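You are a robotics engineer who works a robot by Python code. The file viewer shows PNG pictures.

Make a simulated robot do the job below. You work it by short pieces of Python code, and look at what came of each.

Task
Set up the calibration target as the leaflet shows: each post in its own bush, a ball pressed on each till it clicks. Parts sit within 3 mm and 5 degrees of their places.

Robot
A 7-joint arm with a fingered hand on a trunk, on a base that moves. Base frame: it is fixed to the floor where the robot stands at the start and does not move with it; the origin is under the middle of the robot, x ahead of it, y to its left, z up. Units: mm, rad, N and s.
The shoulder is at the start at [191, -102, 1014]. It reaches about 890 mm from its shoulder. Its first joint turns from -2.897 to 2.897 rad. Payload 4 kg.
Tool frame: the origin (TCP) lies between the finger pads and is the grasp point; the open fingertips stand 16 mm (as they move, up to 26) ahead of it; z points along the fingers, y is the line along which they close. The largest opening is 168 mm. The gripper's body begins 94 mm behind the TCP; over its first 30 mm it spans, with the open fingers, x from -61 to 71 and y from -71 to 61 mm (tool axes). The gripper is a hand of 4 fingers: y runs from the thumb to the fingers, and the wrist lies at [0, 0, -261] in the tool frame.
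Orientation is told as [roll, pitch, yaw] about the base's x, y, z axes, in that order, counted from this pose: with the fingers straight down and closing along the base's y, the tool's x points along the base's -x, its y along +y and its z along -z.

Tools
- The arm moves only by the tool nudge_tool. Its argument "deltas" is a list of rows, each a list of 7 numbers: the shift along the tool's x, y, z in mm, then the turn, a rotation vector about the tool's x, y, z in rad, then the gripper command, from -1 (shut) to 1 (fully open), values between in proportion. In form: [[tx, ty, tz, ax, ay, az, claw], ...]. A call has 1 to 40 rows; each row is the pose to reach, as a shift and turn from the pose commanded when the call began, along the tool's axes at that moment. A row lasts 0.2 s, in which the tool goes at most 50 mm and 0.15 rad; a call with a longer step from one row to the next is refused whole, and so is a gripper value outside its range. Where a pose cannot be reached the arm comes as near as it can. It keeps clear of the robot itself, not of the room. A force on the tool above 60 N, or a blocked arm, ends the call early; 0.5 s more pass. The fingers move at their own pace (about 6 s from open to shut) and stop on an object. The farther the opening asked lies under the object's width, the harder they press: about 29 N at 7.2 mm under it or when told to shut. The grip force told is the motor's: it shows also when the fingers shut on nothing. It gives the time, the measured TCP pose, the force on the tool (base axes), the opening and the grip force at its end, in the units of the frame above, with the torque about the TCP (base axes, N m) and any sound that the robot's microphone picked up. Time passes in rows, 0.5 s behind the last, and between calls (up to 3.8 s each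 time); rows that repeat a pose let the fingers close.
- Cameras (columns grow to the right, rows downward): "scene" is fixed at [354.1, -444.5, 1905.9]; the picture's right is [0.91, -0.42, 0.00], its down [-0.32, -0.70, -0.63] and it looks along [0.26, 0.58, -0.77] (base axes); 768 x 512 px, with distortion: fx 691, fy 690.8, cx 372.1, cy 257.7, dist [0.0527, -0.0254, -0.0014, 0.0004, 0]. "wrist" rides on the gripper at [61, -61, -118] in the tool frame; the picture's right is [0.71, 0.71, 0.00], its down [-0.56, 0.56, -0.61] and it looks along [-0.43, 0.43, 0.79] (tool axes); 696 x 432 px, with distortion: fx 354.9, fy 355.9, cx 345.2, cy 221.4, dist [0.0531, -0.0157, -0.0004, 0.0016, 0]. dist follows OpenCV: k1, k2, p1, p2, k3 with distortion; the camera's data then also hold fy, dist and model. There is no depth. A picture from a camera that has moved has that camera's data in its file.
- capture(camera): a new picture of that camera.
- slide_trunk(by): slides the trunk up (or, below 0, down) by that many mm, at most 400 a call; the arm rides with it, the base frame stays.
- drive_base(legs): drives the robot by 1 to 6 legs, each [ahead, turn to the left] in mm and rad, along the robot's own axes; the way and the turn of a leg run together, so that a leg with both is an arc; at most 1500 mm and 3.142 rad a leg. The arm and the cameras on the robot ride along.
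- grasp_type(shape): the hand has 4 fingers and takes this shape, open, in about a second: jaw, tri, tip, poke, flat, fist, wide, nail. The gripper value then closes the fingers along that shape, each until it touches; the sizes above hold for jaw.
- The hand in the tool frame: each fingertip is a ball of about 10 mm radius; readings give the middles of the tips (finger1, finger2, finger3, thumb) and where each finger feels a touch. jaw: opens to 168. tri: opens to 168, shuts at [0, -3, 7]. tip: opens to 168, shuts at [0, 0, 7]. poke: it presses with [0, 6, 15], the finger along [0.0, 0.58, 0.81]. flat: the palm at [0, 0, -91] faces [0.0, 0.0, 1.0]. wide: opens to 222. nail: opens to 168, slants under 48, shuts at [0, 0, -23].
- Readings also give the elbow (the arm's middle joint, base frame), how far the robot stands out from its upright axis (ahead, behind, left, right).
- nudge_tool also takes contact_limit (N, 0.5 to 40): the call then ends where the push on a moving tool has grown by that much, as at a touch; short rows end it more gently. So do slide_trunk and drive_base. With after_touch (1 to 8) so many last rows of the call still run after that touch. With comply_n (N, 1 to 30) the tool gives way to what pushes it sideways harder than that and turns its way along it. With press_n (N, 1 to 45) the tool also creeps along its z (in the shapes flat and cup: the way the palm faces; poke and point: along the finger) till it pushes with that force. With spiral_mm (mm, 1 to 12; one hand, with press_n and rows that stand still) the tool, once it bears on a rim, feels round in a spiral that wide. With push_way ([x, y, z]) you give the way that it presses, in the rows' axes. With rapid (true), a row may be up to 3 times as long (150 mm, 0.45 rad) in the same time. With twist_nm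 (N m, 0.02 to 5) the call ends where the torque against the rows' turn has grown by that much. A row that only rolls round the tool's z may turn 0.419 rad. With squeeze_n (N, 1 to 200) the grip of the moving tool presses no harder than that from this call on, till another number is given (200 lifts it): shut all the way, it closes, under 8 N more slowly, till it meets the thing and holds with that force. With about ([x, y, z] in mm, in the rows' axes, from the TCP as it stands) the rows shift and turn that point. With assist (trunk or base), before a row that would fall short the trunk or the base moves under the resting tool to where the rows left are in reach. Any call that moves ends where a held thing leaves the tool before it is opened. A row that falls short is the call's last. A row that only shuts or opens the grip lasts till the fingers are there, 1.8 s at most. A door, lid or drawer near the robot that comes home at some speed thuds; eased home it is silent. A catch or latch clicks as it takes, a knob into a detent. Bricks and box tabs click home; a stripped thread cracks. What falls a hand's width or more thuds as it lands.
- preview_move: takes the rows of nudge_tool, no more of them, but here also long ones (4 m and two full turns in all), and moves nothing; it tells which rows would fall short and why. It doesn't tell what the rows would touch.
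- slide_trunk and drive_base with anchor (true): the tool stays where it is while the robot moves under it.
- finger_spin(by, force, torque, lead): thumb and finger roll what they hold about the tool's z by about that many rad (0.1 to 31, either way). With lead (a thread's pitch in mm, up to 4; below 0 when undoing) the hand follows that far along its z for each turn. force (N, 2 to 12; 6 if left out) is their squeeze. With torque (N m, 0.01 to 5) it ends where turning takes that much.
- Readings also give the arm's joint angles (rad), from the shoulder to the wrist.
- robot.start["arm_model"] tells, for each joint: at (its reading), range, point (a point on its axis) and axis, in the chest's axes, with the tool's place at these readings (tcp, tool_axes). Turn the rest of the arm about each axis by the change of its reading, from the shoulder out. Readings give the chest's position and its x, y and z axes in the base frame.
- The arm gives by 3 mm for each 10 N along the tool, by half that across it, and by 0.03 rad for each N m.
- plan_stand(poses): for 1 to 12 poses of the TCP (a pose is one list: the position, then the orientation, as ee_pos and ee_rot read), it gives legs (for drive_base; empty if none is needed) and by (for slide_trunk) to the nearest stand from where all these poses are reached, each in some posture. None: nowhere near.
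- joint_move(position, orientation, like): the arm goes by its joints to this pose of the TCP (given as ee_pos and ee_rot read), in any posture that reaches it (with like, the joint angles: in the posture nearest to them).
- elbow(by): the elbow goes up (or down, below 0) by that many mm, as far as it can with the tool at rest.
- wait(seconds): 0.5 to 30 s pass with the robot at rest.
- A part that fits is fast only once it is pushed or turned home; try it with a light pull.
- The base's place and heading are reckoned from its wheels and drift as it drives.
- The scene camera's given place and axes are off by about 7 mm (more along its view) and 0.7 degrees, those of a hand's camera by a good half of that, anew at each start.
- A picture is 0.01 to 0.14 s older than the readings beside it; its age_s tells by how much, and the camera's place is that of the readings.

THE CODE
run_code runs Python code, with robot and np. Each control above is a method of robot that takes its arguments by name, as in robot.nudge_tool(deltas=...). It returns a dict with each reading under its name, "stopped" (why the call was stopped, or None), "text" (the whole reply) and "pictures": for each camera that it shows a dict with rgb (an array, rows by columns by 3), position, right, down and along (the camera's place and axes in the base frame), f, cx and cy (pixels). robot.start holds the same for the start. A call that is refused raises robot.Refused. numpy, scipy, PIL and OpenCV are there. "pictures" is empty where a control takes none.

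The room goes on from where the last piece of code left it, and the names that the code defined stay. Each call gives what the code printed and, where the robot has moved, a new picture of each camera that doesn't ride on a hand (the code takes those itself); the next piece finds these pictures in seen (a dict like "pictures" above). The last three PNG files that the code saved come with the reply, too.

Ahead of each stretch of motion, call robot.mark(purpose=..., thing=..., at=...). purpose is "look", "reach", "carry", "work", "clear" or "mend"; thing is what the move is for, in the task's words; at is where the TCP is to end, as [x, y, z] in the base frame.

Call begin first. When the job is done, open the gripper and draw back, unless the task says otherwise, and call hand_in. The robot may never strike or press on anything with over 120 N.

Request:
begin()

```text
The code runs in /workdir/runs/start0.
clock: 0.0
ee_pos: [406.4, 62.6, 1134.6]
ee_rot: [0.002, 0.0, 0.001]
force: [0.8, 0.0, 0.3]
wrist_torque: [0.0, 0.0, 0.01]
width: 167.8
finger_force: 0.1
shape: jaw
fingertips: [[93.2, 0.1, 7.5], [0.2, 92.7, 6.6], [-92.9, 0.0, 7.3], [0.1, -93.4, 6.9]]
joint angles: [0.663, -1.213, -0.18, 1.751, -0.386, 1.571, -0.637]
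elbow: [179.6, -107.5, 1356.5]
trunk travel left (down, up): [-578.0, 12.0]
robot x, y, heading: [-2.1, -0.8, -0.002]
stands out: [511.0, 255.0, 267.0, 267.0]
chest position: [-1.1, -0.4, 1093.3]
chest axes: [[1.0, 0.0, 0.0], [0.0, 1.0, 0.0], [0.0, 0.0, 1.0]]
at 0 s; pictures: scene
```

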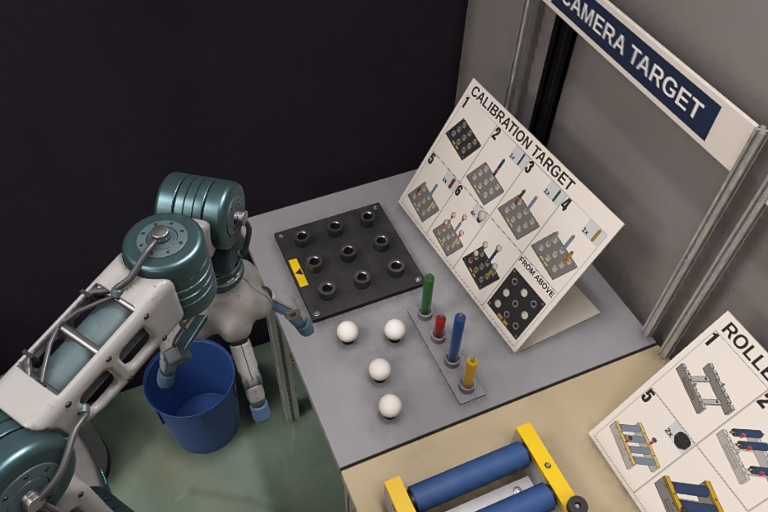

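```python
from PIL import Image
import cv2, json
print({k:(v if k not in('pictures',) else None) for k,v in robot.start.items()})
s=robot.start['pictures']['scene']
print({k:v for k,v in s.items() if k!='rgb'})
im=Image.fromarray(s['rgb'])
im.crop((390,70,630,360)).resize((1200,1450),Image.LANCZOS).save('leaf.png')
im.crop((260,190,520,440)).resize((1300,1250),Image.LANCZOS).save('parts.png')
w=robot.capture(camera='wrist')
w0=w['pictures']['wrist']
print({k:v for k,v in w0.items() if k!='rgb'})
Image.fromarray(w0['rgb']).save('w0.png')
```

```text
{'stopped': None, 'text': 'clock: 0.0\nee_pos: [406.4, 62.6, 1134.6]\nee_rot: [0.002, 0.0, 0.001]\nforce: [0.8, 0.0, 0.3]\nwrist_torque: [0.0, 0.0, 0.01]\nwidth: 167.8\nfinger_force: 0.1\nshape: jaw\nfingertips: [[93.2, 0.1, 7.5], [0.2, 92.7, 6.6], [-92.9, 0.0, 7.3], [0.1, -93.4, 6.9]]\njoint angles: [0.663, -1.213, -0.18, 1.751, -0.386, 1.571, -0.637]\nelbow: [179.6, -107.5, 1356.5]\ntrunk travel left (down, up): [-578.0, 12.0]\nrobot x, y, heading: [-2.1, -0.8, -0.002]\nstands out: [511.0, 255.0, 267.0, 267.0]\nchest position: [-1.1, -0.4, 1093.3]\nchest axes: [[1.0, 0.0, 0.0], [0.0, 1.0, 0.0], [0.0, 0.0, 1.0]]', 'clock': 0.0, 'ee_pos': [406.4, 62.6, 1134.6], 'ee_rot': [0.002, 0.0, 0.001], 'force': [0.8, 0.0, 0.3], 'wrist_torque': [0.0, 0.0, 0.01], 'width': 167.8, 'finger_force': 0.1, 'shape': 'jaw', 'fingertips': [[93.2, 0.1, 7.5], [0.2, 92.7, 6.6], [-92.9, 0.0, 7.3], [0.1, -93.4, 6.9]], 'joint angles': [0.663, -1.213, -0.18, 1.751, -0.386, 1.571, -0.637], 'elbow': [179.6, -107.5, 1356.5], 'trunk travel left (down, up)': [-578.0, 12.0], 'robot x, y, heading': [-2.1, -0.8, -0.002], 'stands out': [511.0, 255.0, 267.0, 267.0], 'chest position': [-1.1, -0.4, 1093.3], 'chest axes': [[1.0, 0.0, 0.0], [0.0, 1.0, 0.0], [0.0, 0.0,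 1.0]], 'pictures': None, 'arm_model': {'at': [0.66288, -1.21213, -0.18064, 1.75057, -0.38519, 1.57167, -0.63652], 'range': [[-2.86234, 2.86234], [-2.35619, 2.35619], [-1.46608, 2.05949], [0.03491, 2.56563], [-1.46608, 1.46608], [-2.00713, 2.00713], [-3.00197, 3.00197]], 'point': [[60.0, 0.0, -159.7], [190.8, -102.2, -79.7], [190.8, -102.2, 0.1], [180.8, -108.3, 264.5], [361.2, 2.1, 300.7], [405.7, 62.3, 300.7], [405.7, 62.3, 230.7]], 'axis': [[0.0, 0.0, -1.0], [0.0, 0.0, -1.0], [-0.522, 0.853, 0.0], [-0.522, 0.853, 0.0], [0.0008, 0.0005, -1.0], [-0.8043, 0.5943, -0.0003], [0.0003, -0.0002, -1.0]], 'slides': [False, False, False, False, False, False, False], 'tcp': [405.8, 62.3, 39.9], 'tool_axes': [[-1.0, -0.0001, -0.0003], [-0.0001, 1.0, -0.0002], [0.0003, -0.0002, -1.0]]}}
{'position': array([ 354.1, -444.5, 1905.9]), 'right': array([ 0.9084, -0.4181,  0.    ]), 'down': array([-0.3237, -0.7032, -0.6331]), 'along': array([ 0.2647,  0.5751, -0.7741]), 'f': 691.0, 'cx': 372.1, 'cy': 257.7, 'fy': 690.8, 'dist': array([ 0.0527, -0.0254, -0.0014,  0.0004,  0.    ]), 'model': 'radial', 'age_s': 0.09}
{'position': array([3.4560e+02, 1.0000e+00, 1.2529e+03]), 'right': array([-0.7071,  0.7072, -0.0026]), 'down': array([0.5564, 0.5585, 0.6151]), 'along': array([ 0.4365,  0.4335, -0.7884]), 'f': 354.9, 'cx': 345.2, 'cy': 221.4, 'fy': 355.9, 'dist': array([ 0.0531, -0.0157, -0.0004,  0.0016,  0.    ]), 'model': 'radial', 'age_s': 0.026}
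at 0 s; pictures: leaf.png, parts.png, w0.png
```

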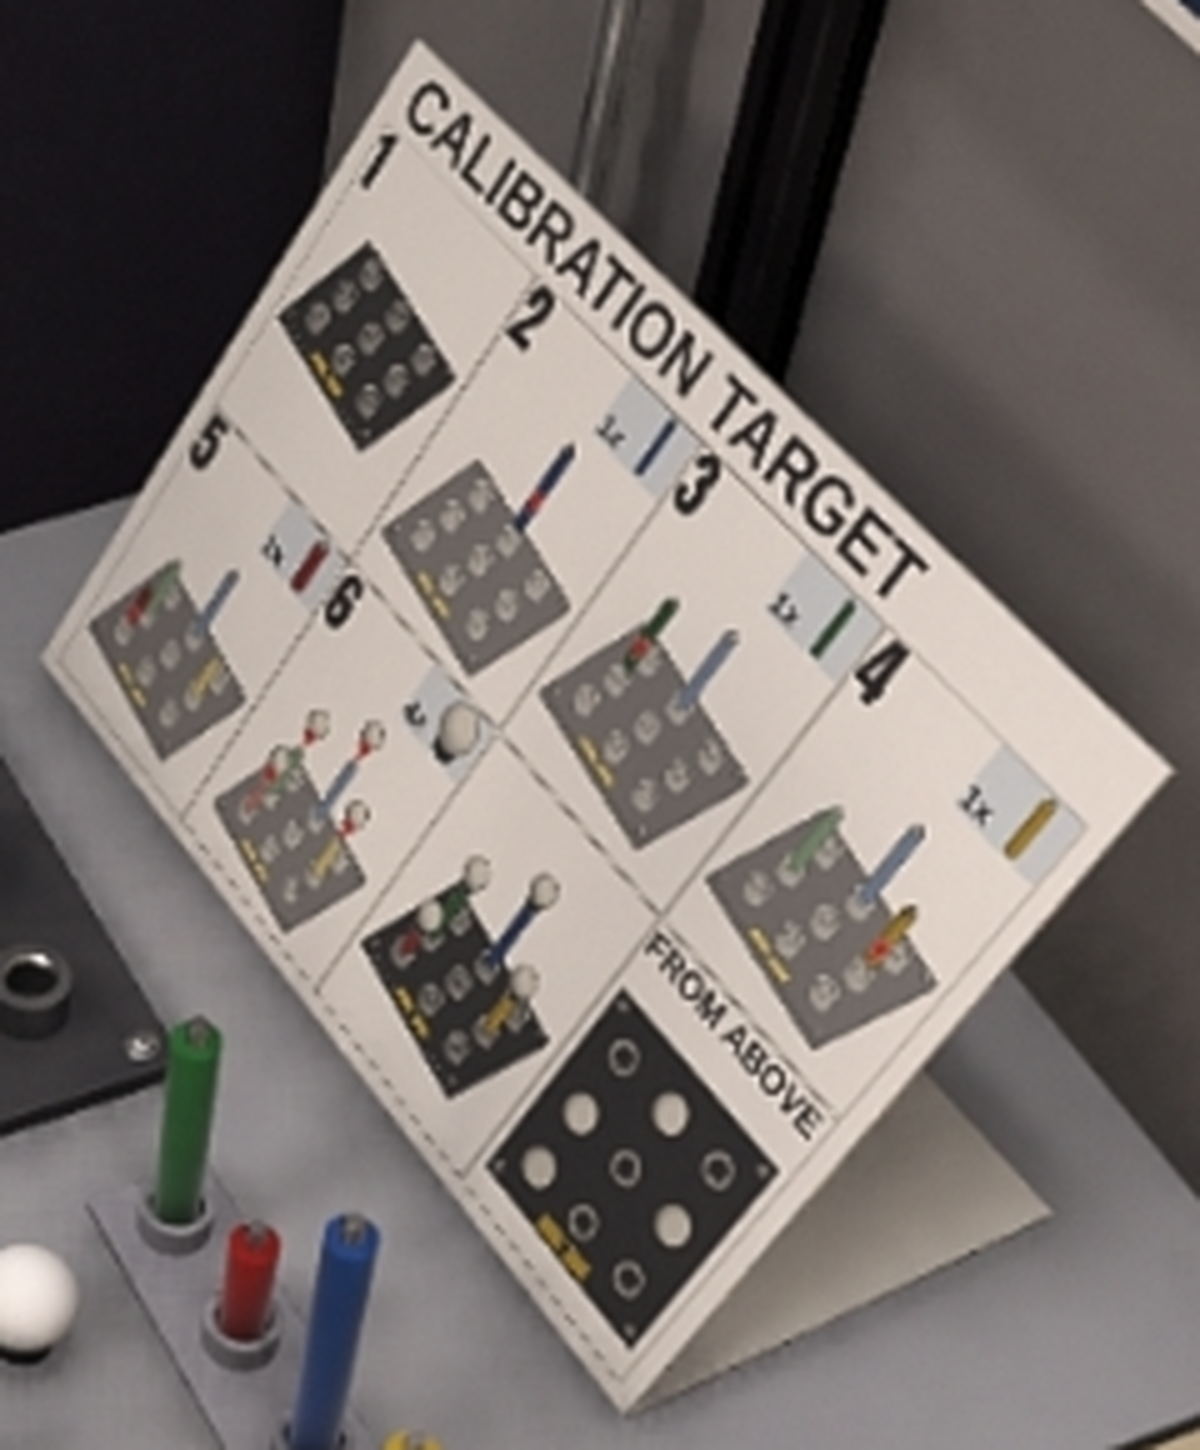

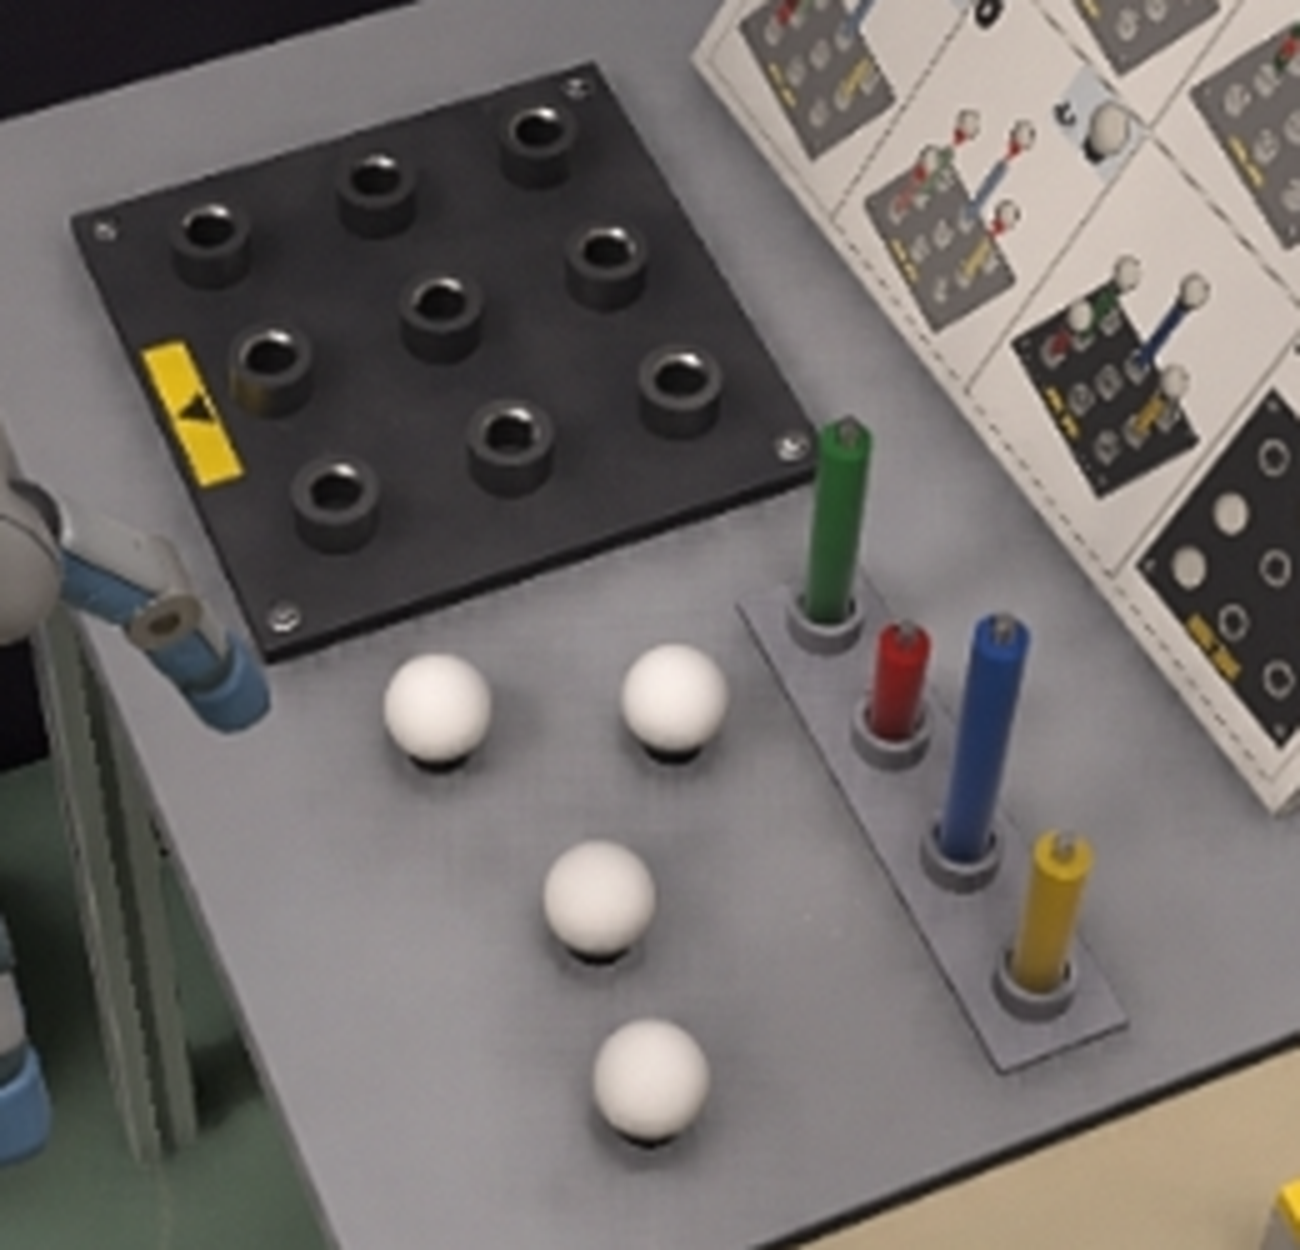

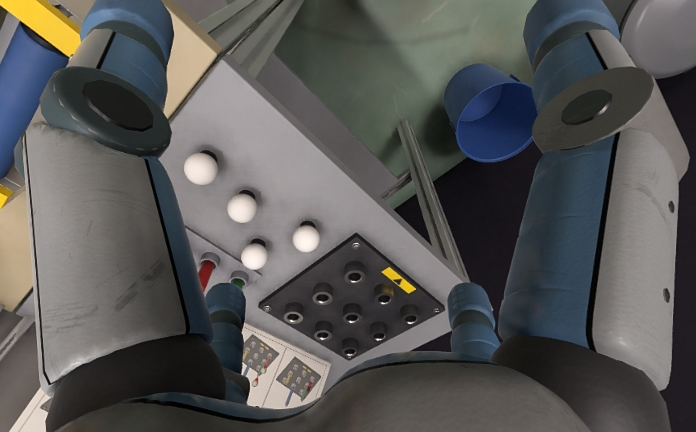

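```python
def avg(cam,n=8):
    ps=[robot.capture(camera=cam)['pictures'][cam] for _ in range(n)]
    p=dict(ps[-1]); p['rgb']=np.mean([q['rgb'].astype(float) for q in ps],0).round().astype(np.uint8)
    return p
S0=avg('scene',12); W0=avg('wrist',12)
def K(p): return np.array([[p['f'],0,p['cx']],[0,p.get('fy',p['f']),p['cy']],[0,0,1.]])
def Rm(p): return np.array([p['right'],p['down'],p['along']])
def ray(p,uv):
    n=cv2.undistortPoints(np.array([[uv]],float),K(p),np.array(p['dist']))[0,0]
    d=Rm(p).T@np.array([n[0],n[1],1.]); return d/np.linalg.norm(d)
def proj(p,X):
    X=np.atleast_2d(np.array(X,float)); c=(X-p['position'])@Rm(p).T
    return cv2.projectPoints(c,np.zeros(3),np.zeros(3),K(p),np.array(p['dist']))[0].reshape(-1,2)
def onz(p,uv,z):
    d=ray(p,uv); return p['position']+d*(z-p['position'][2])/d[2]
def tri(obs):
    A=np.zeros((3,3));b=np.zeros(3)
    for p,uv in obs:
        d=ray(p,uv);M=np.eye(3)-np.outer(d,d);A+=M;b+=M@p['position']
    X=np.linalg.solve(A,b)
    return X,[np.linalg.norm(np.cross(X-p['position'],ray(p,uv))) for p,uv in obs]
def crop(p,box,sc,name,grid=None):
    im=Image.fromarray(p['rgb']).crop(box).resize(((box[2]-box[0])*sc,(box[3]-box[1])*sc),Image.BICUBIC); im.save(name)
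src=np.array([[390+418/5,70+38/5],[390+1176/5,70+770/5],[390+625/5,70+1414/5],[390+42/5,70+658/5]],np.float32)-0.5
dst=np.array([[0,0],[1600,0],[1600,1130],[0,1130]],np.float32)
H=cv2.getPerspectiveTransform(src,dst)
Image.fromarray(cv2.warpPerspective(S0['rgb'],H,(1600,1130),flags=cv2.INTER_CUBIC)).save('leaf.png')
crop(W0,(170,130,470,410),5,'w0.png')
crop(S0,(260,190,520,440),6,'s0.png')
```

```text
at 0 s; pictures: leaf.png, w0.png, s0.png
```

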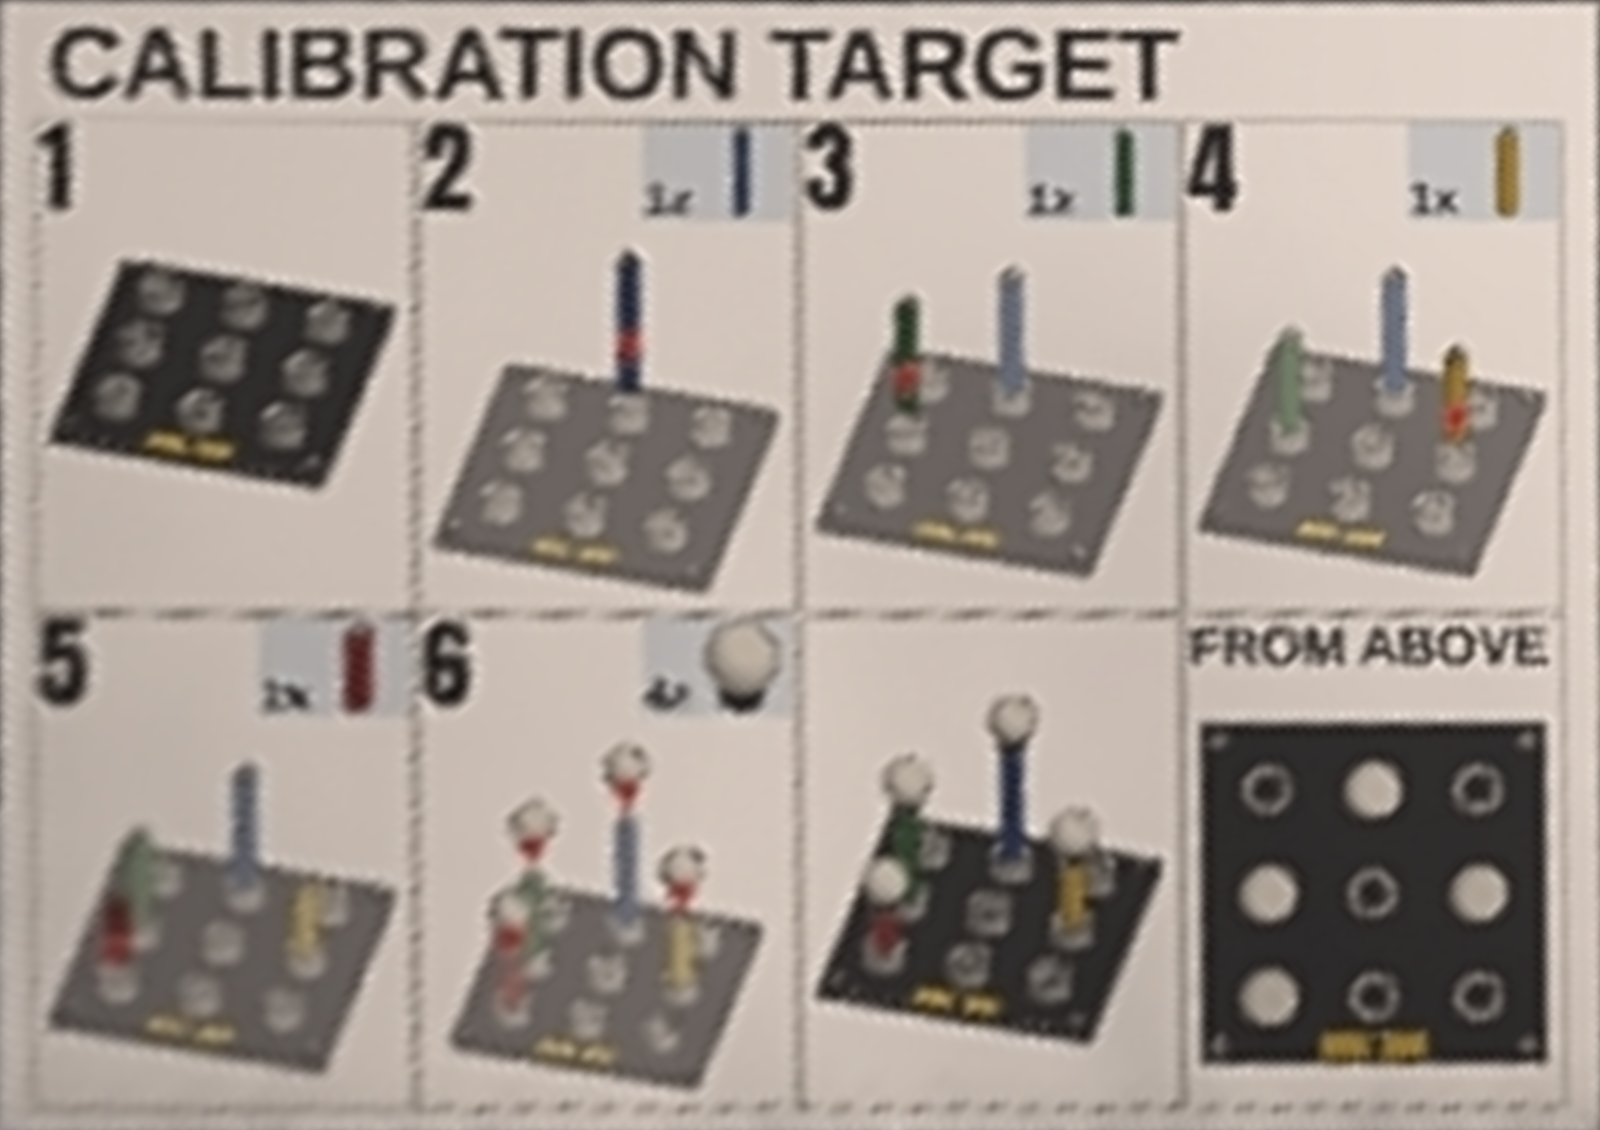

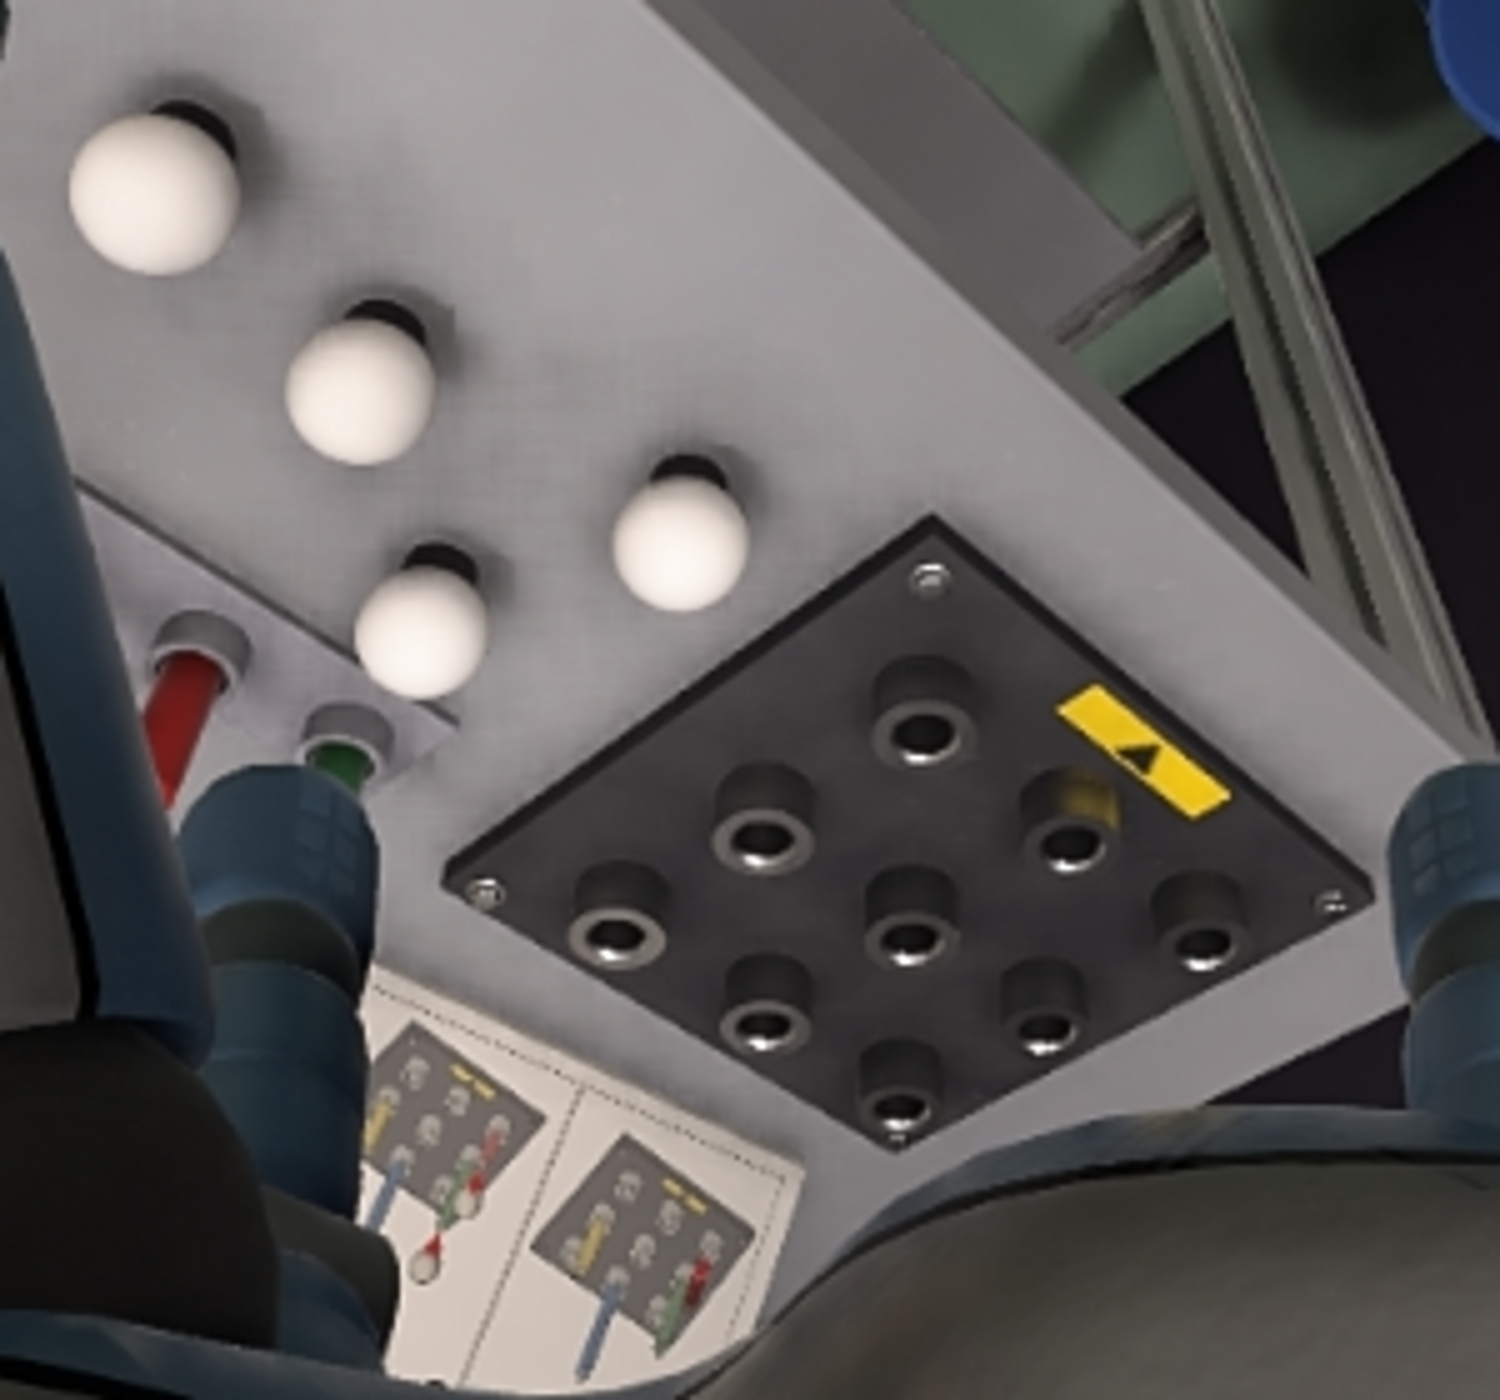

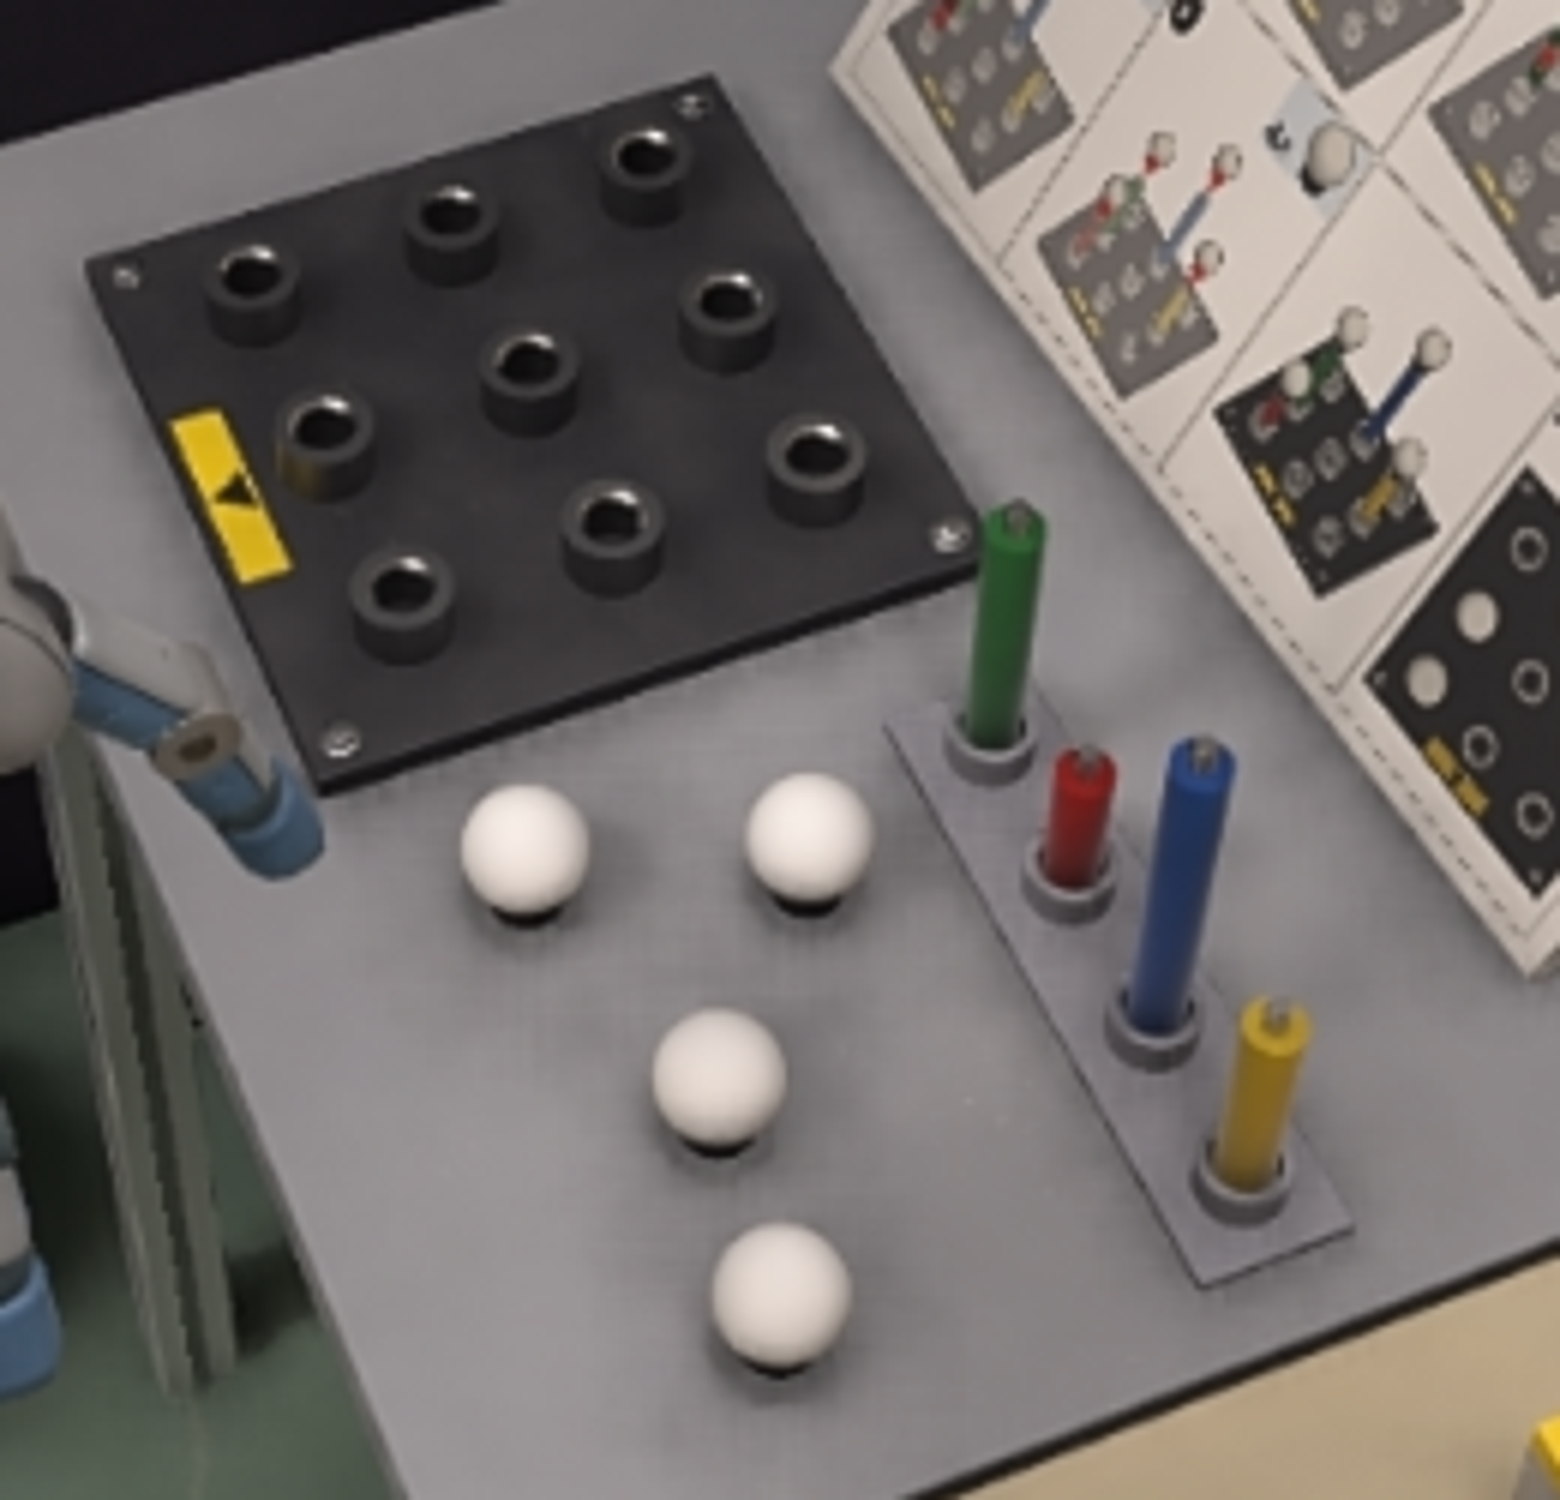

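```python
def sc(x,y): return (260+x/6-0.5,190+y/6-0.5)
def wc(x,y): return (170+x/5-0.5,130+y/5-0.5)
F={ # name: scene, wrist
'ballA':(sc(525,848),wc(681,542)),
'ballB':(sc(809,837),wc(421,633)),
'ballC':(sc(719,1076),wc(360,391)),
'ballD':(sc(781,1293),wc(155,193)),
'FR':(sc(403,587),wc(922,735)),'FM':(sc(326,425),wc(1068,845)),'FL':(sc(252,273),wc(1203,945)),
'MR':(sc(613,517),wc(763,841)),'MM':(sc(529,362),wc(911,939)),'ML':(sc(451,212),wc(1045,1029)),
'BR':(sc(816,450),wc(617,936)),'BM':(sc(728,298),wc(764,1026)),'BL':(sc(645,154),wc(899,1108)),
'sFR':(sc(340,742),wc(930,578)),'sFL':(sc(124,276),wc(1331,902)),'sBR':(sc(948,535),wc(485,893)),'sBL':(sc(692,104),wc(898,1139)),
}
P={}
for k,(a,b) in F.items():
    X,e=tri([(S0,a),(W0,b)]);P[k]=X;print(k,X.round(1),np.round(e,1))
```

```text
ballA [589.1 170.4 908.6] [2.9 2.9]
ballB [667.1 144.6 902. ] [3.7 3.7]
ballC [611.8  86.2 900.1] [5. 5.]
ballD [601.7  22.8 893.9] [6.1 6.1]
FR [589.7 260.8 918.1] [0.3 0.3]
FM [592.4 326.4 917. ] [2.4 2.4]
FL [595.8 395.2 913.6] [3.8 3.8]
MR [659.8 265.5 909.8] [0.4 0.4]
MM [660.9 330.3 910.3] [1.1 1.1]
ML [664.2 398.3 908.4] [2.8 2.8]
BR [729.  266.8 905.2] [0.7 0.7]
BM [730.1 331.6 906.6] [0.7 0.7]
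BL [732.2 398.1 906.3] [1.9 1.9]
sFR [554.2 225.9 907.7] [1.6 1.6]
sFL [561.4 419.1 903.1] [4.8 4.8]
sBR [757.6 232.6 889.9] [2.5 2.5]
sBL [761.  425.4 892.7] [0.6 0.6]
at 0 s; pictures: none, as the robot has not moved
```

```python
from scipy.optimize import least_squares
from scipy.spatial.transform import Rotation as Rot
def corr(p,c):
    R=Rm(p); U,_,Vt=np.linalg.svd(R); R=U@Vt
    q=dict(p); q['position']=np.array(p['position'])+R.T@c[:3]
    R2=Rot.from_rotvec(c[3:6]).as_matrix()@R
    q['right'],q['down'],q['along']=R2; return q
GI={'F':-1,'M':0,'B':1};GJ={'R':-1,'M':0,'L':1}
def model(v):
    cx,cy,yaw,zb,pitch,so,zs,zball=v[:8]
    c,s_=np.cos(yaw),np.sin(yaw);M={}
    for a in 'FMB':
        for b in 'RML':
            i,j=GI[a],GJ[b]
            M[a+b]=np.array([cx+pitch*(c*i-s_*j),cy+pitch*(s_*i+c*j),zb])
            if i and j: M['s'+a+b]=np.array([cx+so*(c*i-s_*j),cy+so*(s_*i+c*j),zs])
    for n,k in enumerate('ABCD'): M['ball'+k]=np.array([v[8+2*n],v[9+2*n],zball])
    return M
def res(x):
    S=corr(S0,x[:6]);W=corr(W0,x[6:12]);M=model(x[12:]);r=[]
    for k,(a,b) in F.items():
        r+=list((proj(S,M[k])[0]-a)/0.3)+list((proj(W,M[k])[0]-b)/0.3)
    r+=list(x[:3]/[4,4,7])+list(x[3:6]/0.008)+list(x[6:9]/2.5)+list(x[9:12]/0.0045)
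    return np.array(r)
x0=np.r_[np.zeros(12),660,330,0,905,65,98,890,900,589,170,667,144,611,86,601,22]
o=least_squares(res,x0,x_scale='jac');np.set_printoptions(suppress=True,precision=3,linewidth=150)
print(o.x,o.cost);print(np.sqrt(np.diag(np.linalg.inv(o.jac.T@o.jac))));print(o.fun.round(1))
```

```text
[  0.954   1.346   0.203  -0.007  -0.011   0.006   0.484   0.405  -0.132  -0.005  -0.007  -0.005 690.657 365.549  -0.027 871.651  70.694 104.551
 852.613 868.011 614.586 194.377 694.234 162.952 634.485  99.688 620.508  30.547] 33.07596553039643
[3.333 3.154 6.71  0.003 0.003 0.004 2.363 2.313 2.466 0.002 0.003 0.003 4.445 5.089 0.004 5.315 0.715 1.051 5.493 5.099 3.601 3.602 4.147 3.503
 3.646 3.07  3.5   2.782]
[-0.6 -0.1 -0.5  0.2  0.4 -0.6  0.2 -0.7  0.2 -0.1  0.1 -0.1 -0.3  0.4 -0.1  0.4  0.1  0.3  0.5  0.2 -0.6  0.8  1.3  0.3 -0.5  1.1 -0.2  0.  -0.6
  1.  -0.4 -0.1 -0.4  0.  -0.3  0.9 -0.7  1.3 -0.2  1.1 -0.6  1.1  0.1  0.6 -0.9  0.7  1.2  0.7 -1.1  0.8  1.1  0.9  1.2 -1.5 -1.4 -0.6  1.4 -2.3
 -0.   0.2  2.2 -1.2  0.1 -1.8  0.9 -2.  -1.5 -2.5  0.2  0.3  0.  -0.9 -1.3  0.7  0.2  0.2 -0.1 -1.2 -1.5 -1.1]
at 0 s; pictures: none, as the robot has not moved
```

```python
cS=o.x[:6].copy();cW=o.x[6:12].copy();S=corr(S0,cS);W=corr(W0,cW)
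M=model(o.x[12:])
print('plate corner FR bottom',tri([(S,sc(325,797)),(W,wc(933,514))]))
print('rack corner',tri([(S,sc(884,722)),(W,wc(460,727))]))
print('red cup top',tri([(S,sc(1071,868)),(W,wc(198,668))]))
print('green cup top',tri([(S,sc(991,732)),(W,wc(343,757))]))
for k in 'ABCD':
    print(k,np.linalg.norm(M['ball'+k]-S['position'])/691*{'A':128,'B':128,'C':134,'D':140}[k]/6)
posts={'green':(sc(991,732),sc(1016,527),sc(1019,508)),'red':(sc(1071,868),sc(1086,770),sc(1089,752)),'blue':(sc(1154,1016),sc(1203,765),sc(1207,745)),'yellow':(sc(1243,1172),sc(1276,1027),sc(1281,1006))}
def hgt(p,xy,uv):
    zs=np.arange(840,1050,0.2);e=np.linalg.norm(proj(p,np.c_[np.tile(xy,(len(zs),1)),zs])-uv,axis=1);return zs[e.argmin()].round(1),e.min().round(2)
for k,(b,t,t2) in posts.items():
    X=onz(S,b,858);print(k,X,hgt(S,X[:2],t),hgt(S,X[:2],t2))
# leaflet
bl=onz(S,src[3],846);br=onz(S,src[2],846);print(bl,br,np.linalg.norm(bl-br))
u=(br-bl)/np.linalg.norm(br-bl)
for b,uv in((bl,src[0]),(br,src[1])):
    d=ray(S,uv);t=((b-S['position'])@u)/(d@u);print(S['position']+t*d)
crop(S0,(395,260,500,415),10,'s0.png')
crop(S0,(130,160,340,440),5,'s1.png')
```

```text
plate corner FR bottom (array([573.827, 256.723, 836.835]), [np.float64(0.2707850579791361), np.float64(0.2707850579793148)])
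rack corner (array([742.808, 207.463, 842.447]), [np.float64(0.5464084919405572), np.float64(0.5464084919404513)])
red cup top (array([765.327, 128.089, 855.405]), [np.float64(0.53463579754074), np.float64(0.5346357975406932)])
green cup top (array([766.111, 181.857, 856.652]), [np.float64(0.6545141011386558), np.float64(0.6545141011384882)])
A 38.46717494411626
B 38.57255575791721
C 38.931461697792976
D 39.56237772422867
green [765.328 180.301 858.   ] (np.float64(960.6), np.float64(0.02)) (np.float64(969.4), np.float64(0.13))
red [764.054 126.087 858.   ] (np.float64(909.6), np.float64(0.02)) (np.float64(918.6), np.float64(0.04))
blue [761.646  70.62  858.   ] (np.float64(986.4), np.float64(0.21)) (np.float64(995.8), np.float64(0.24))
yellow [759.627  15.14  858.   ] (np.float64(936.6), np.float64(0.14)) (np.float64(947.4), np.float64(0.12))
[851.634 466.799 846.   ] [875.08  42.3  846.  ] 425.1451715030745
[1002.887  475.152 1110.148]
[1028.741   50.787 1108.957]
at 0 s; pictures: s0.png, s1.png
```

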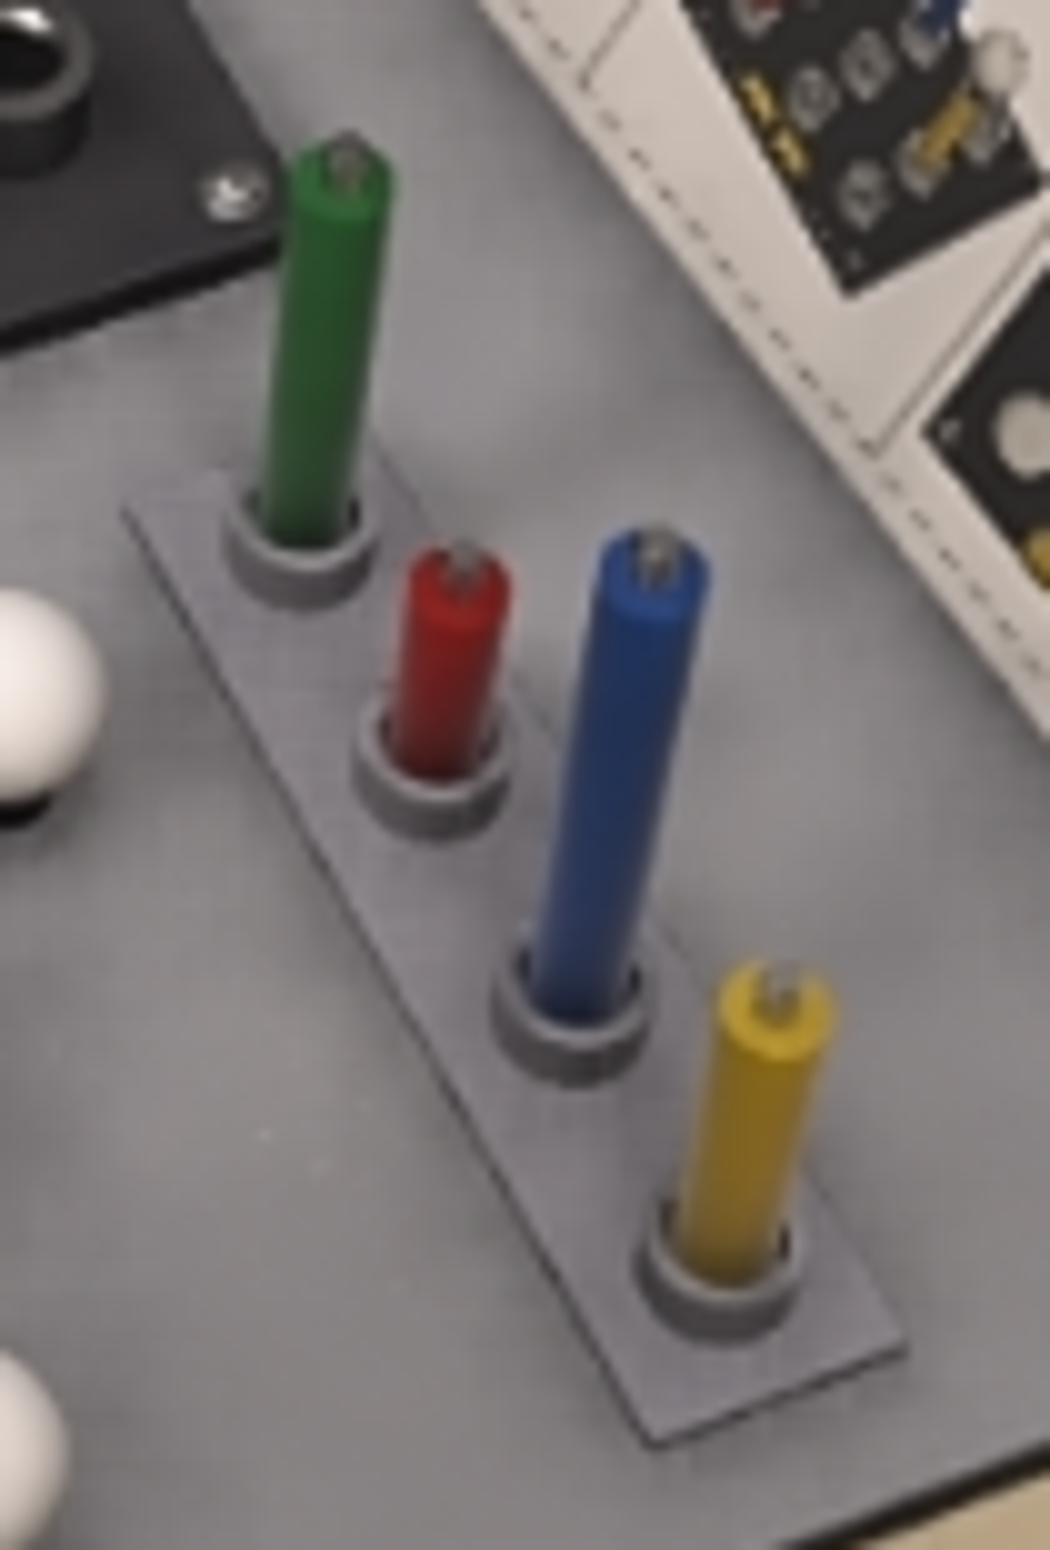

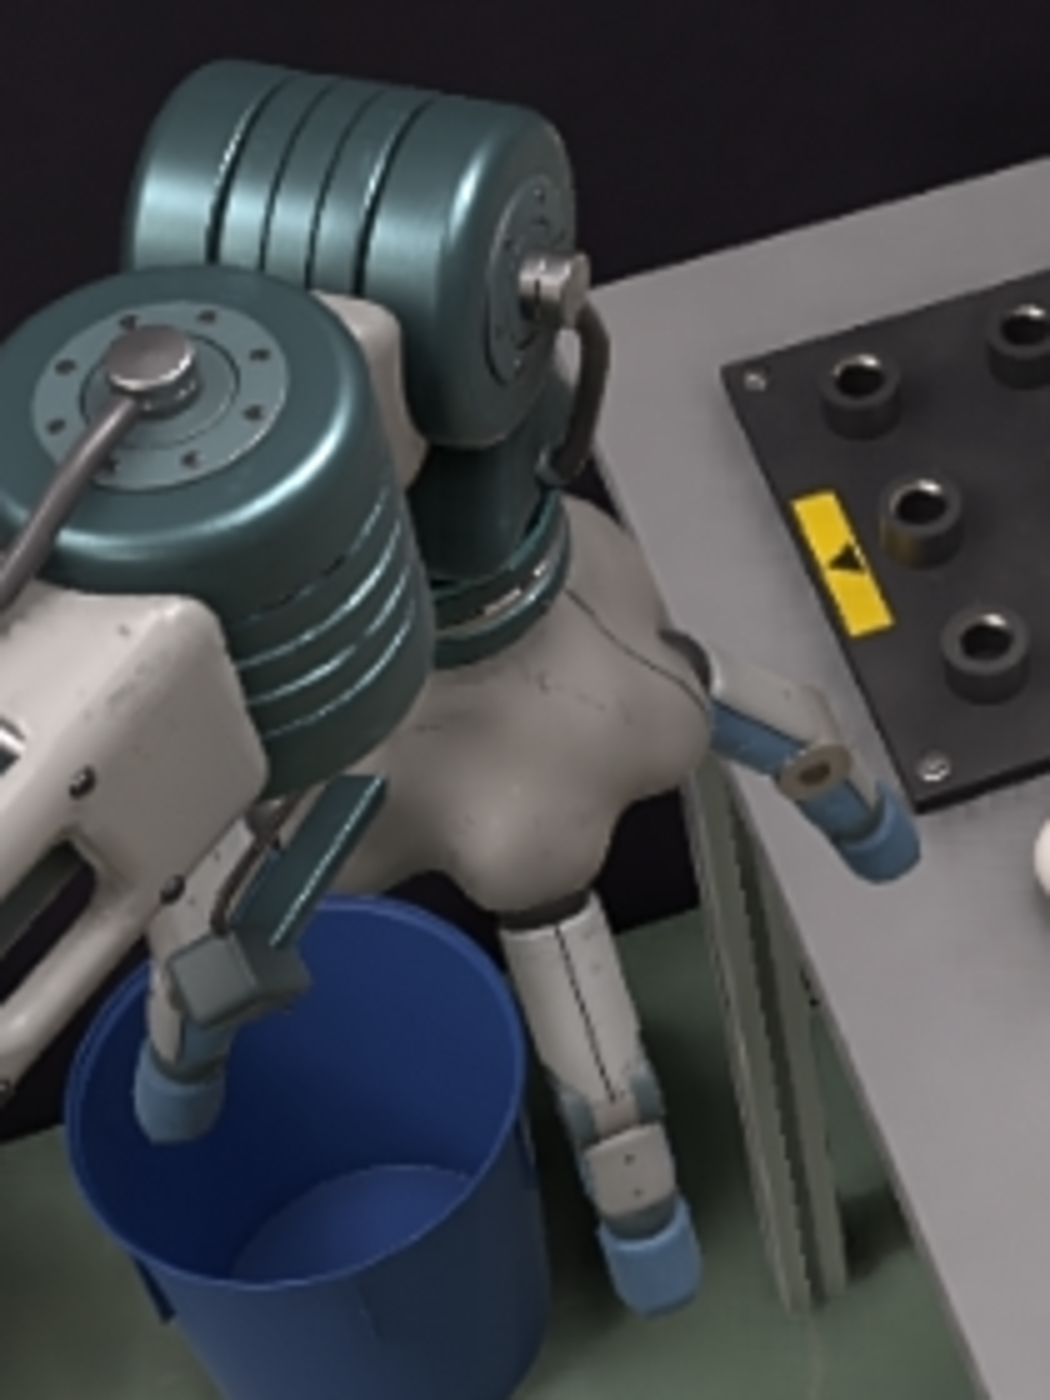

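```python
yw=-np.pi/4
poses=[[762,70,970],[762,70,1150],[761,364,1060],[761,364,980],[692,436,950],[692,436,1080],[622,438,900],[690,295,930],[764,126,895],[620,30,865],[614,194,865]]
for y_ in (yw,np.pi/4):
    print(robot.plan_stand(poses=[p+[0,0,y_] for p in poses])['text'])
R0=np.diag([-1.,1,-1])
def Rtool(rot): return Rot.from_euler('xyz',rot).as_matrix()@R0
cmd={'p':np.array([406.4,62.6,1134.6]),'R':Rtool([0.002,0,0.001]),'g':1.0}
def row(p,R,g):
    return list(cmd['R'].T@(np.array(p,float)-cmd['p']))+list(Rot.from_matrix(cmd['R'].T@R).as_rotvec())+[float(g)]
print(robot.preview_move(deltas=[row(p,Rtool([0,0,yw]),0) for p in poses])['text'])
```

```text
legs: [[0.0, 0.588], [270.4, 0.0], [0.0, -0.588]]
by: 0.0
legs: [[0.0, 0.588], [270.4, 0.0], [0.0, -0.588]]
by: 0.0
would fall short: row 2, 3, 4, 5, 6, 7 (row 2: the arm can't take that pose from this posture; short by 180.0 mm and 0.0 rad; another posture of the arm reaches the last pose; with assist the robot looks for a place from which the rows are in reach)
fingertips at the last pose, as now bent (base frame): [[548.0, 259.0, 857.0], [679.0, 259.0, 857.0], [679.0, 127.0, 857.0], [548.0, 127.0, 857.0]]
at 0 s; pictures: scene
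```

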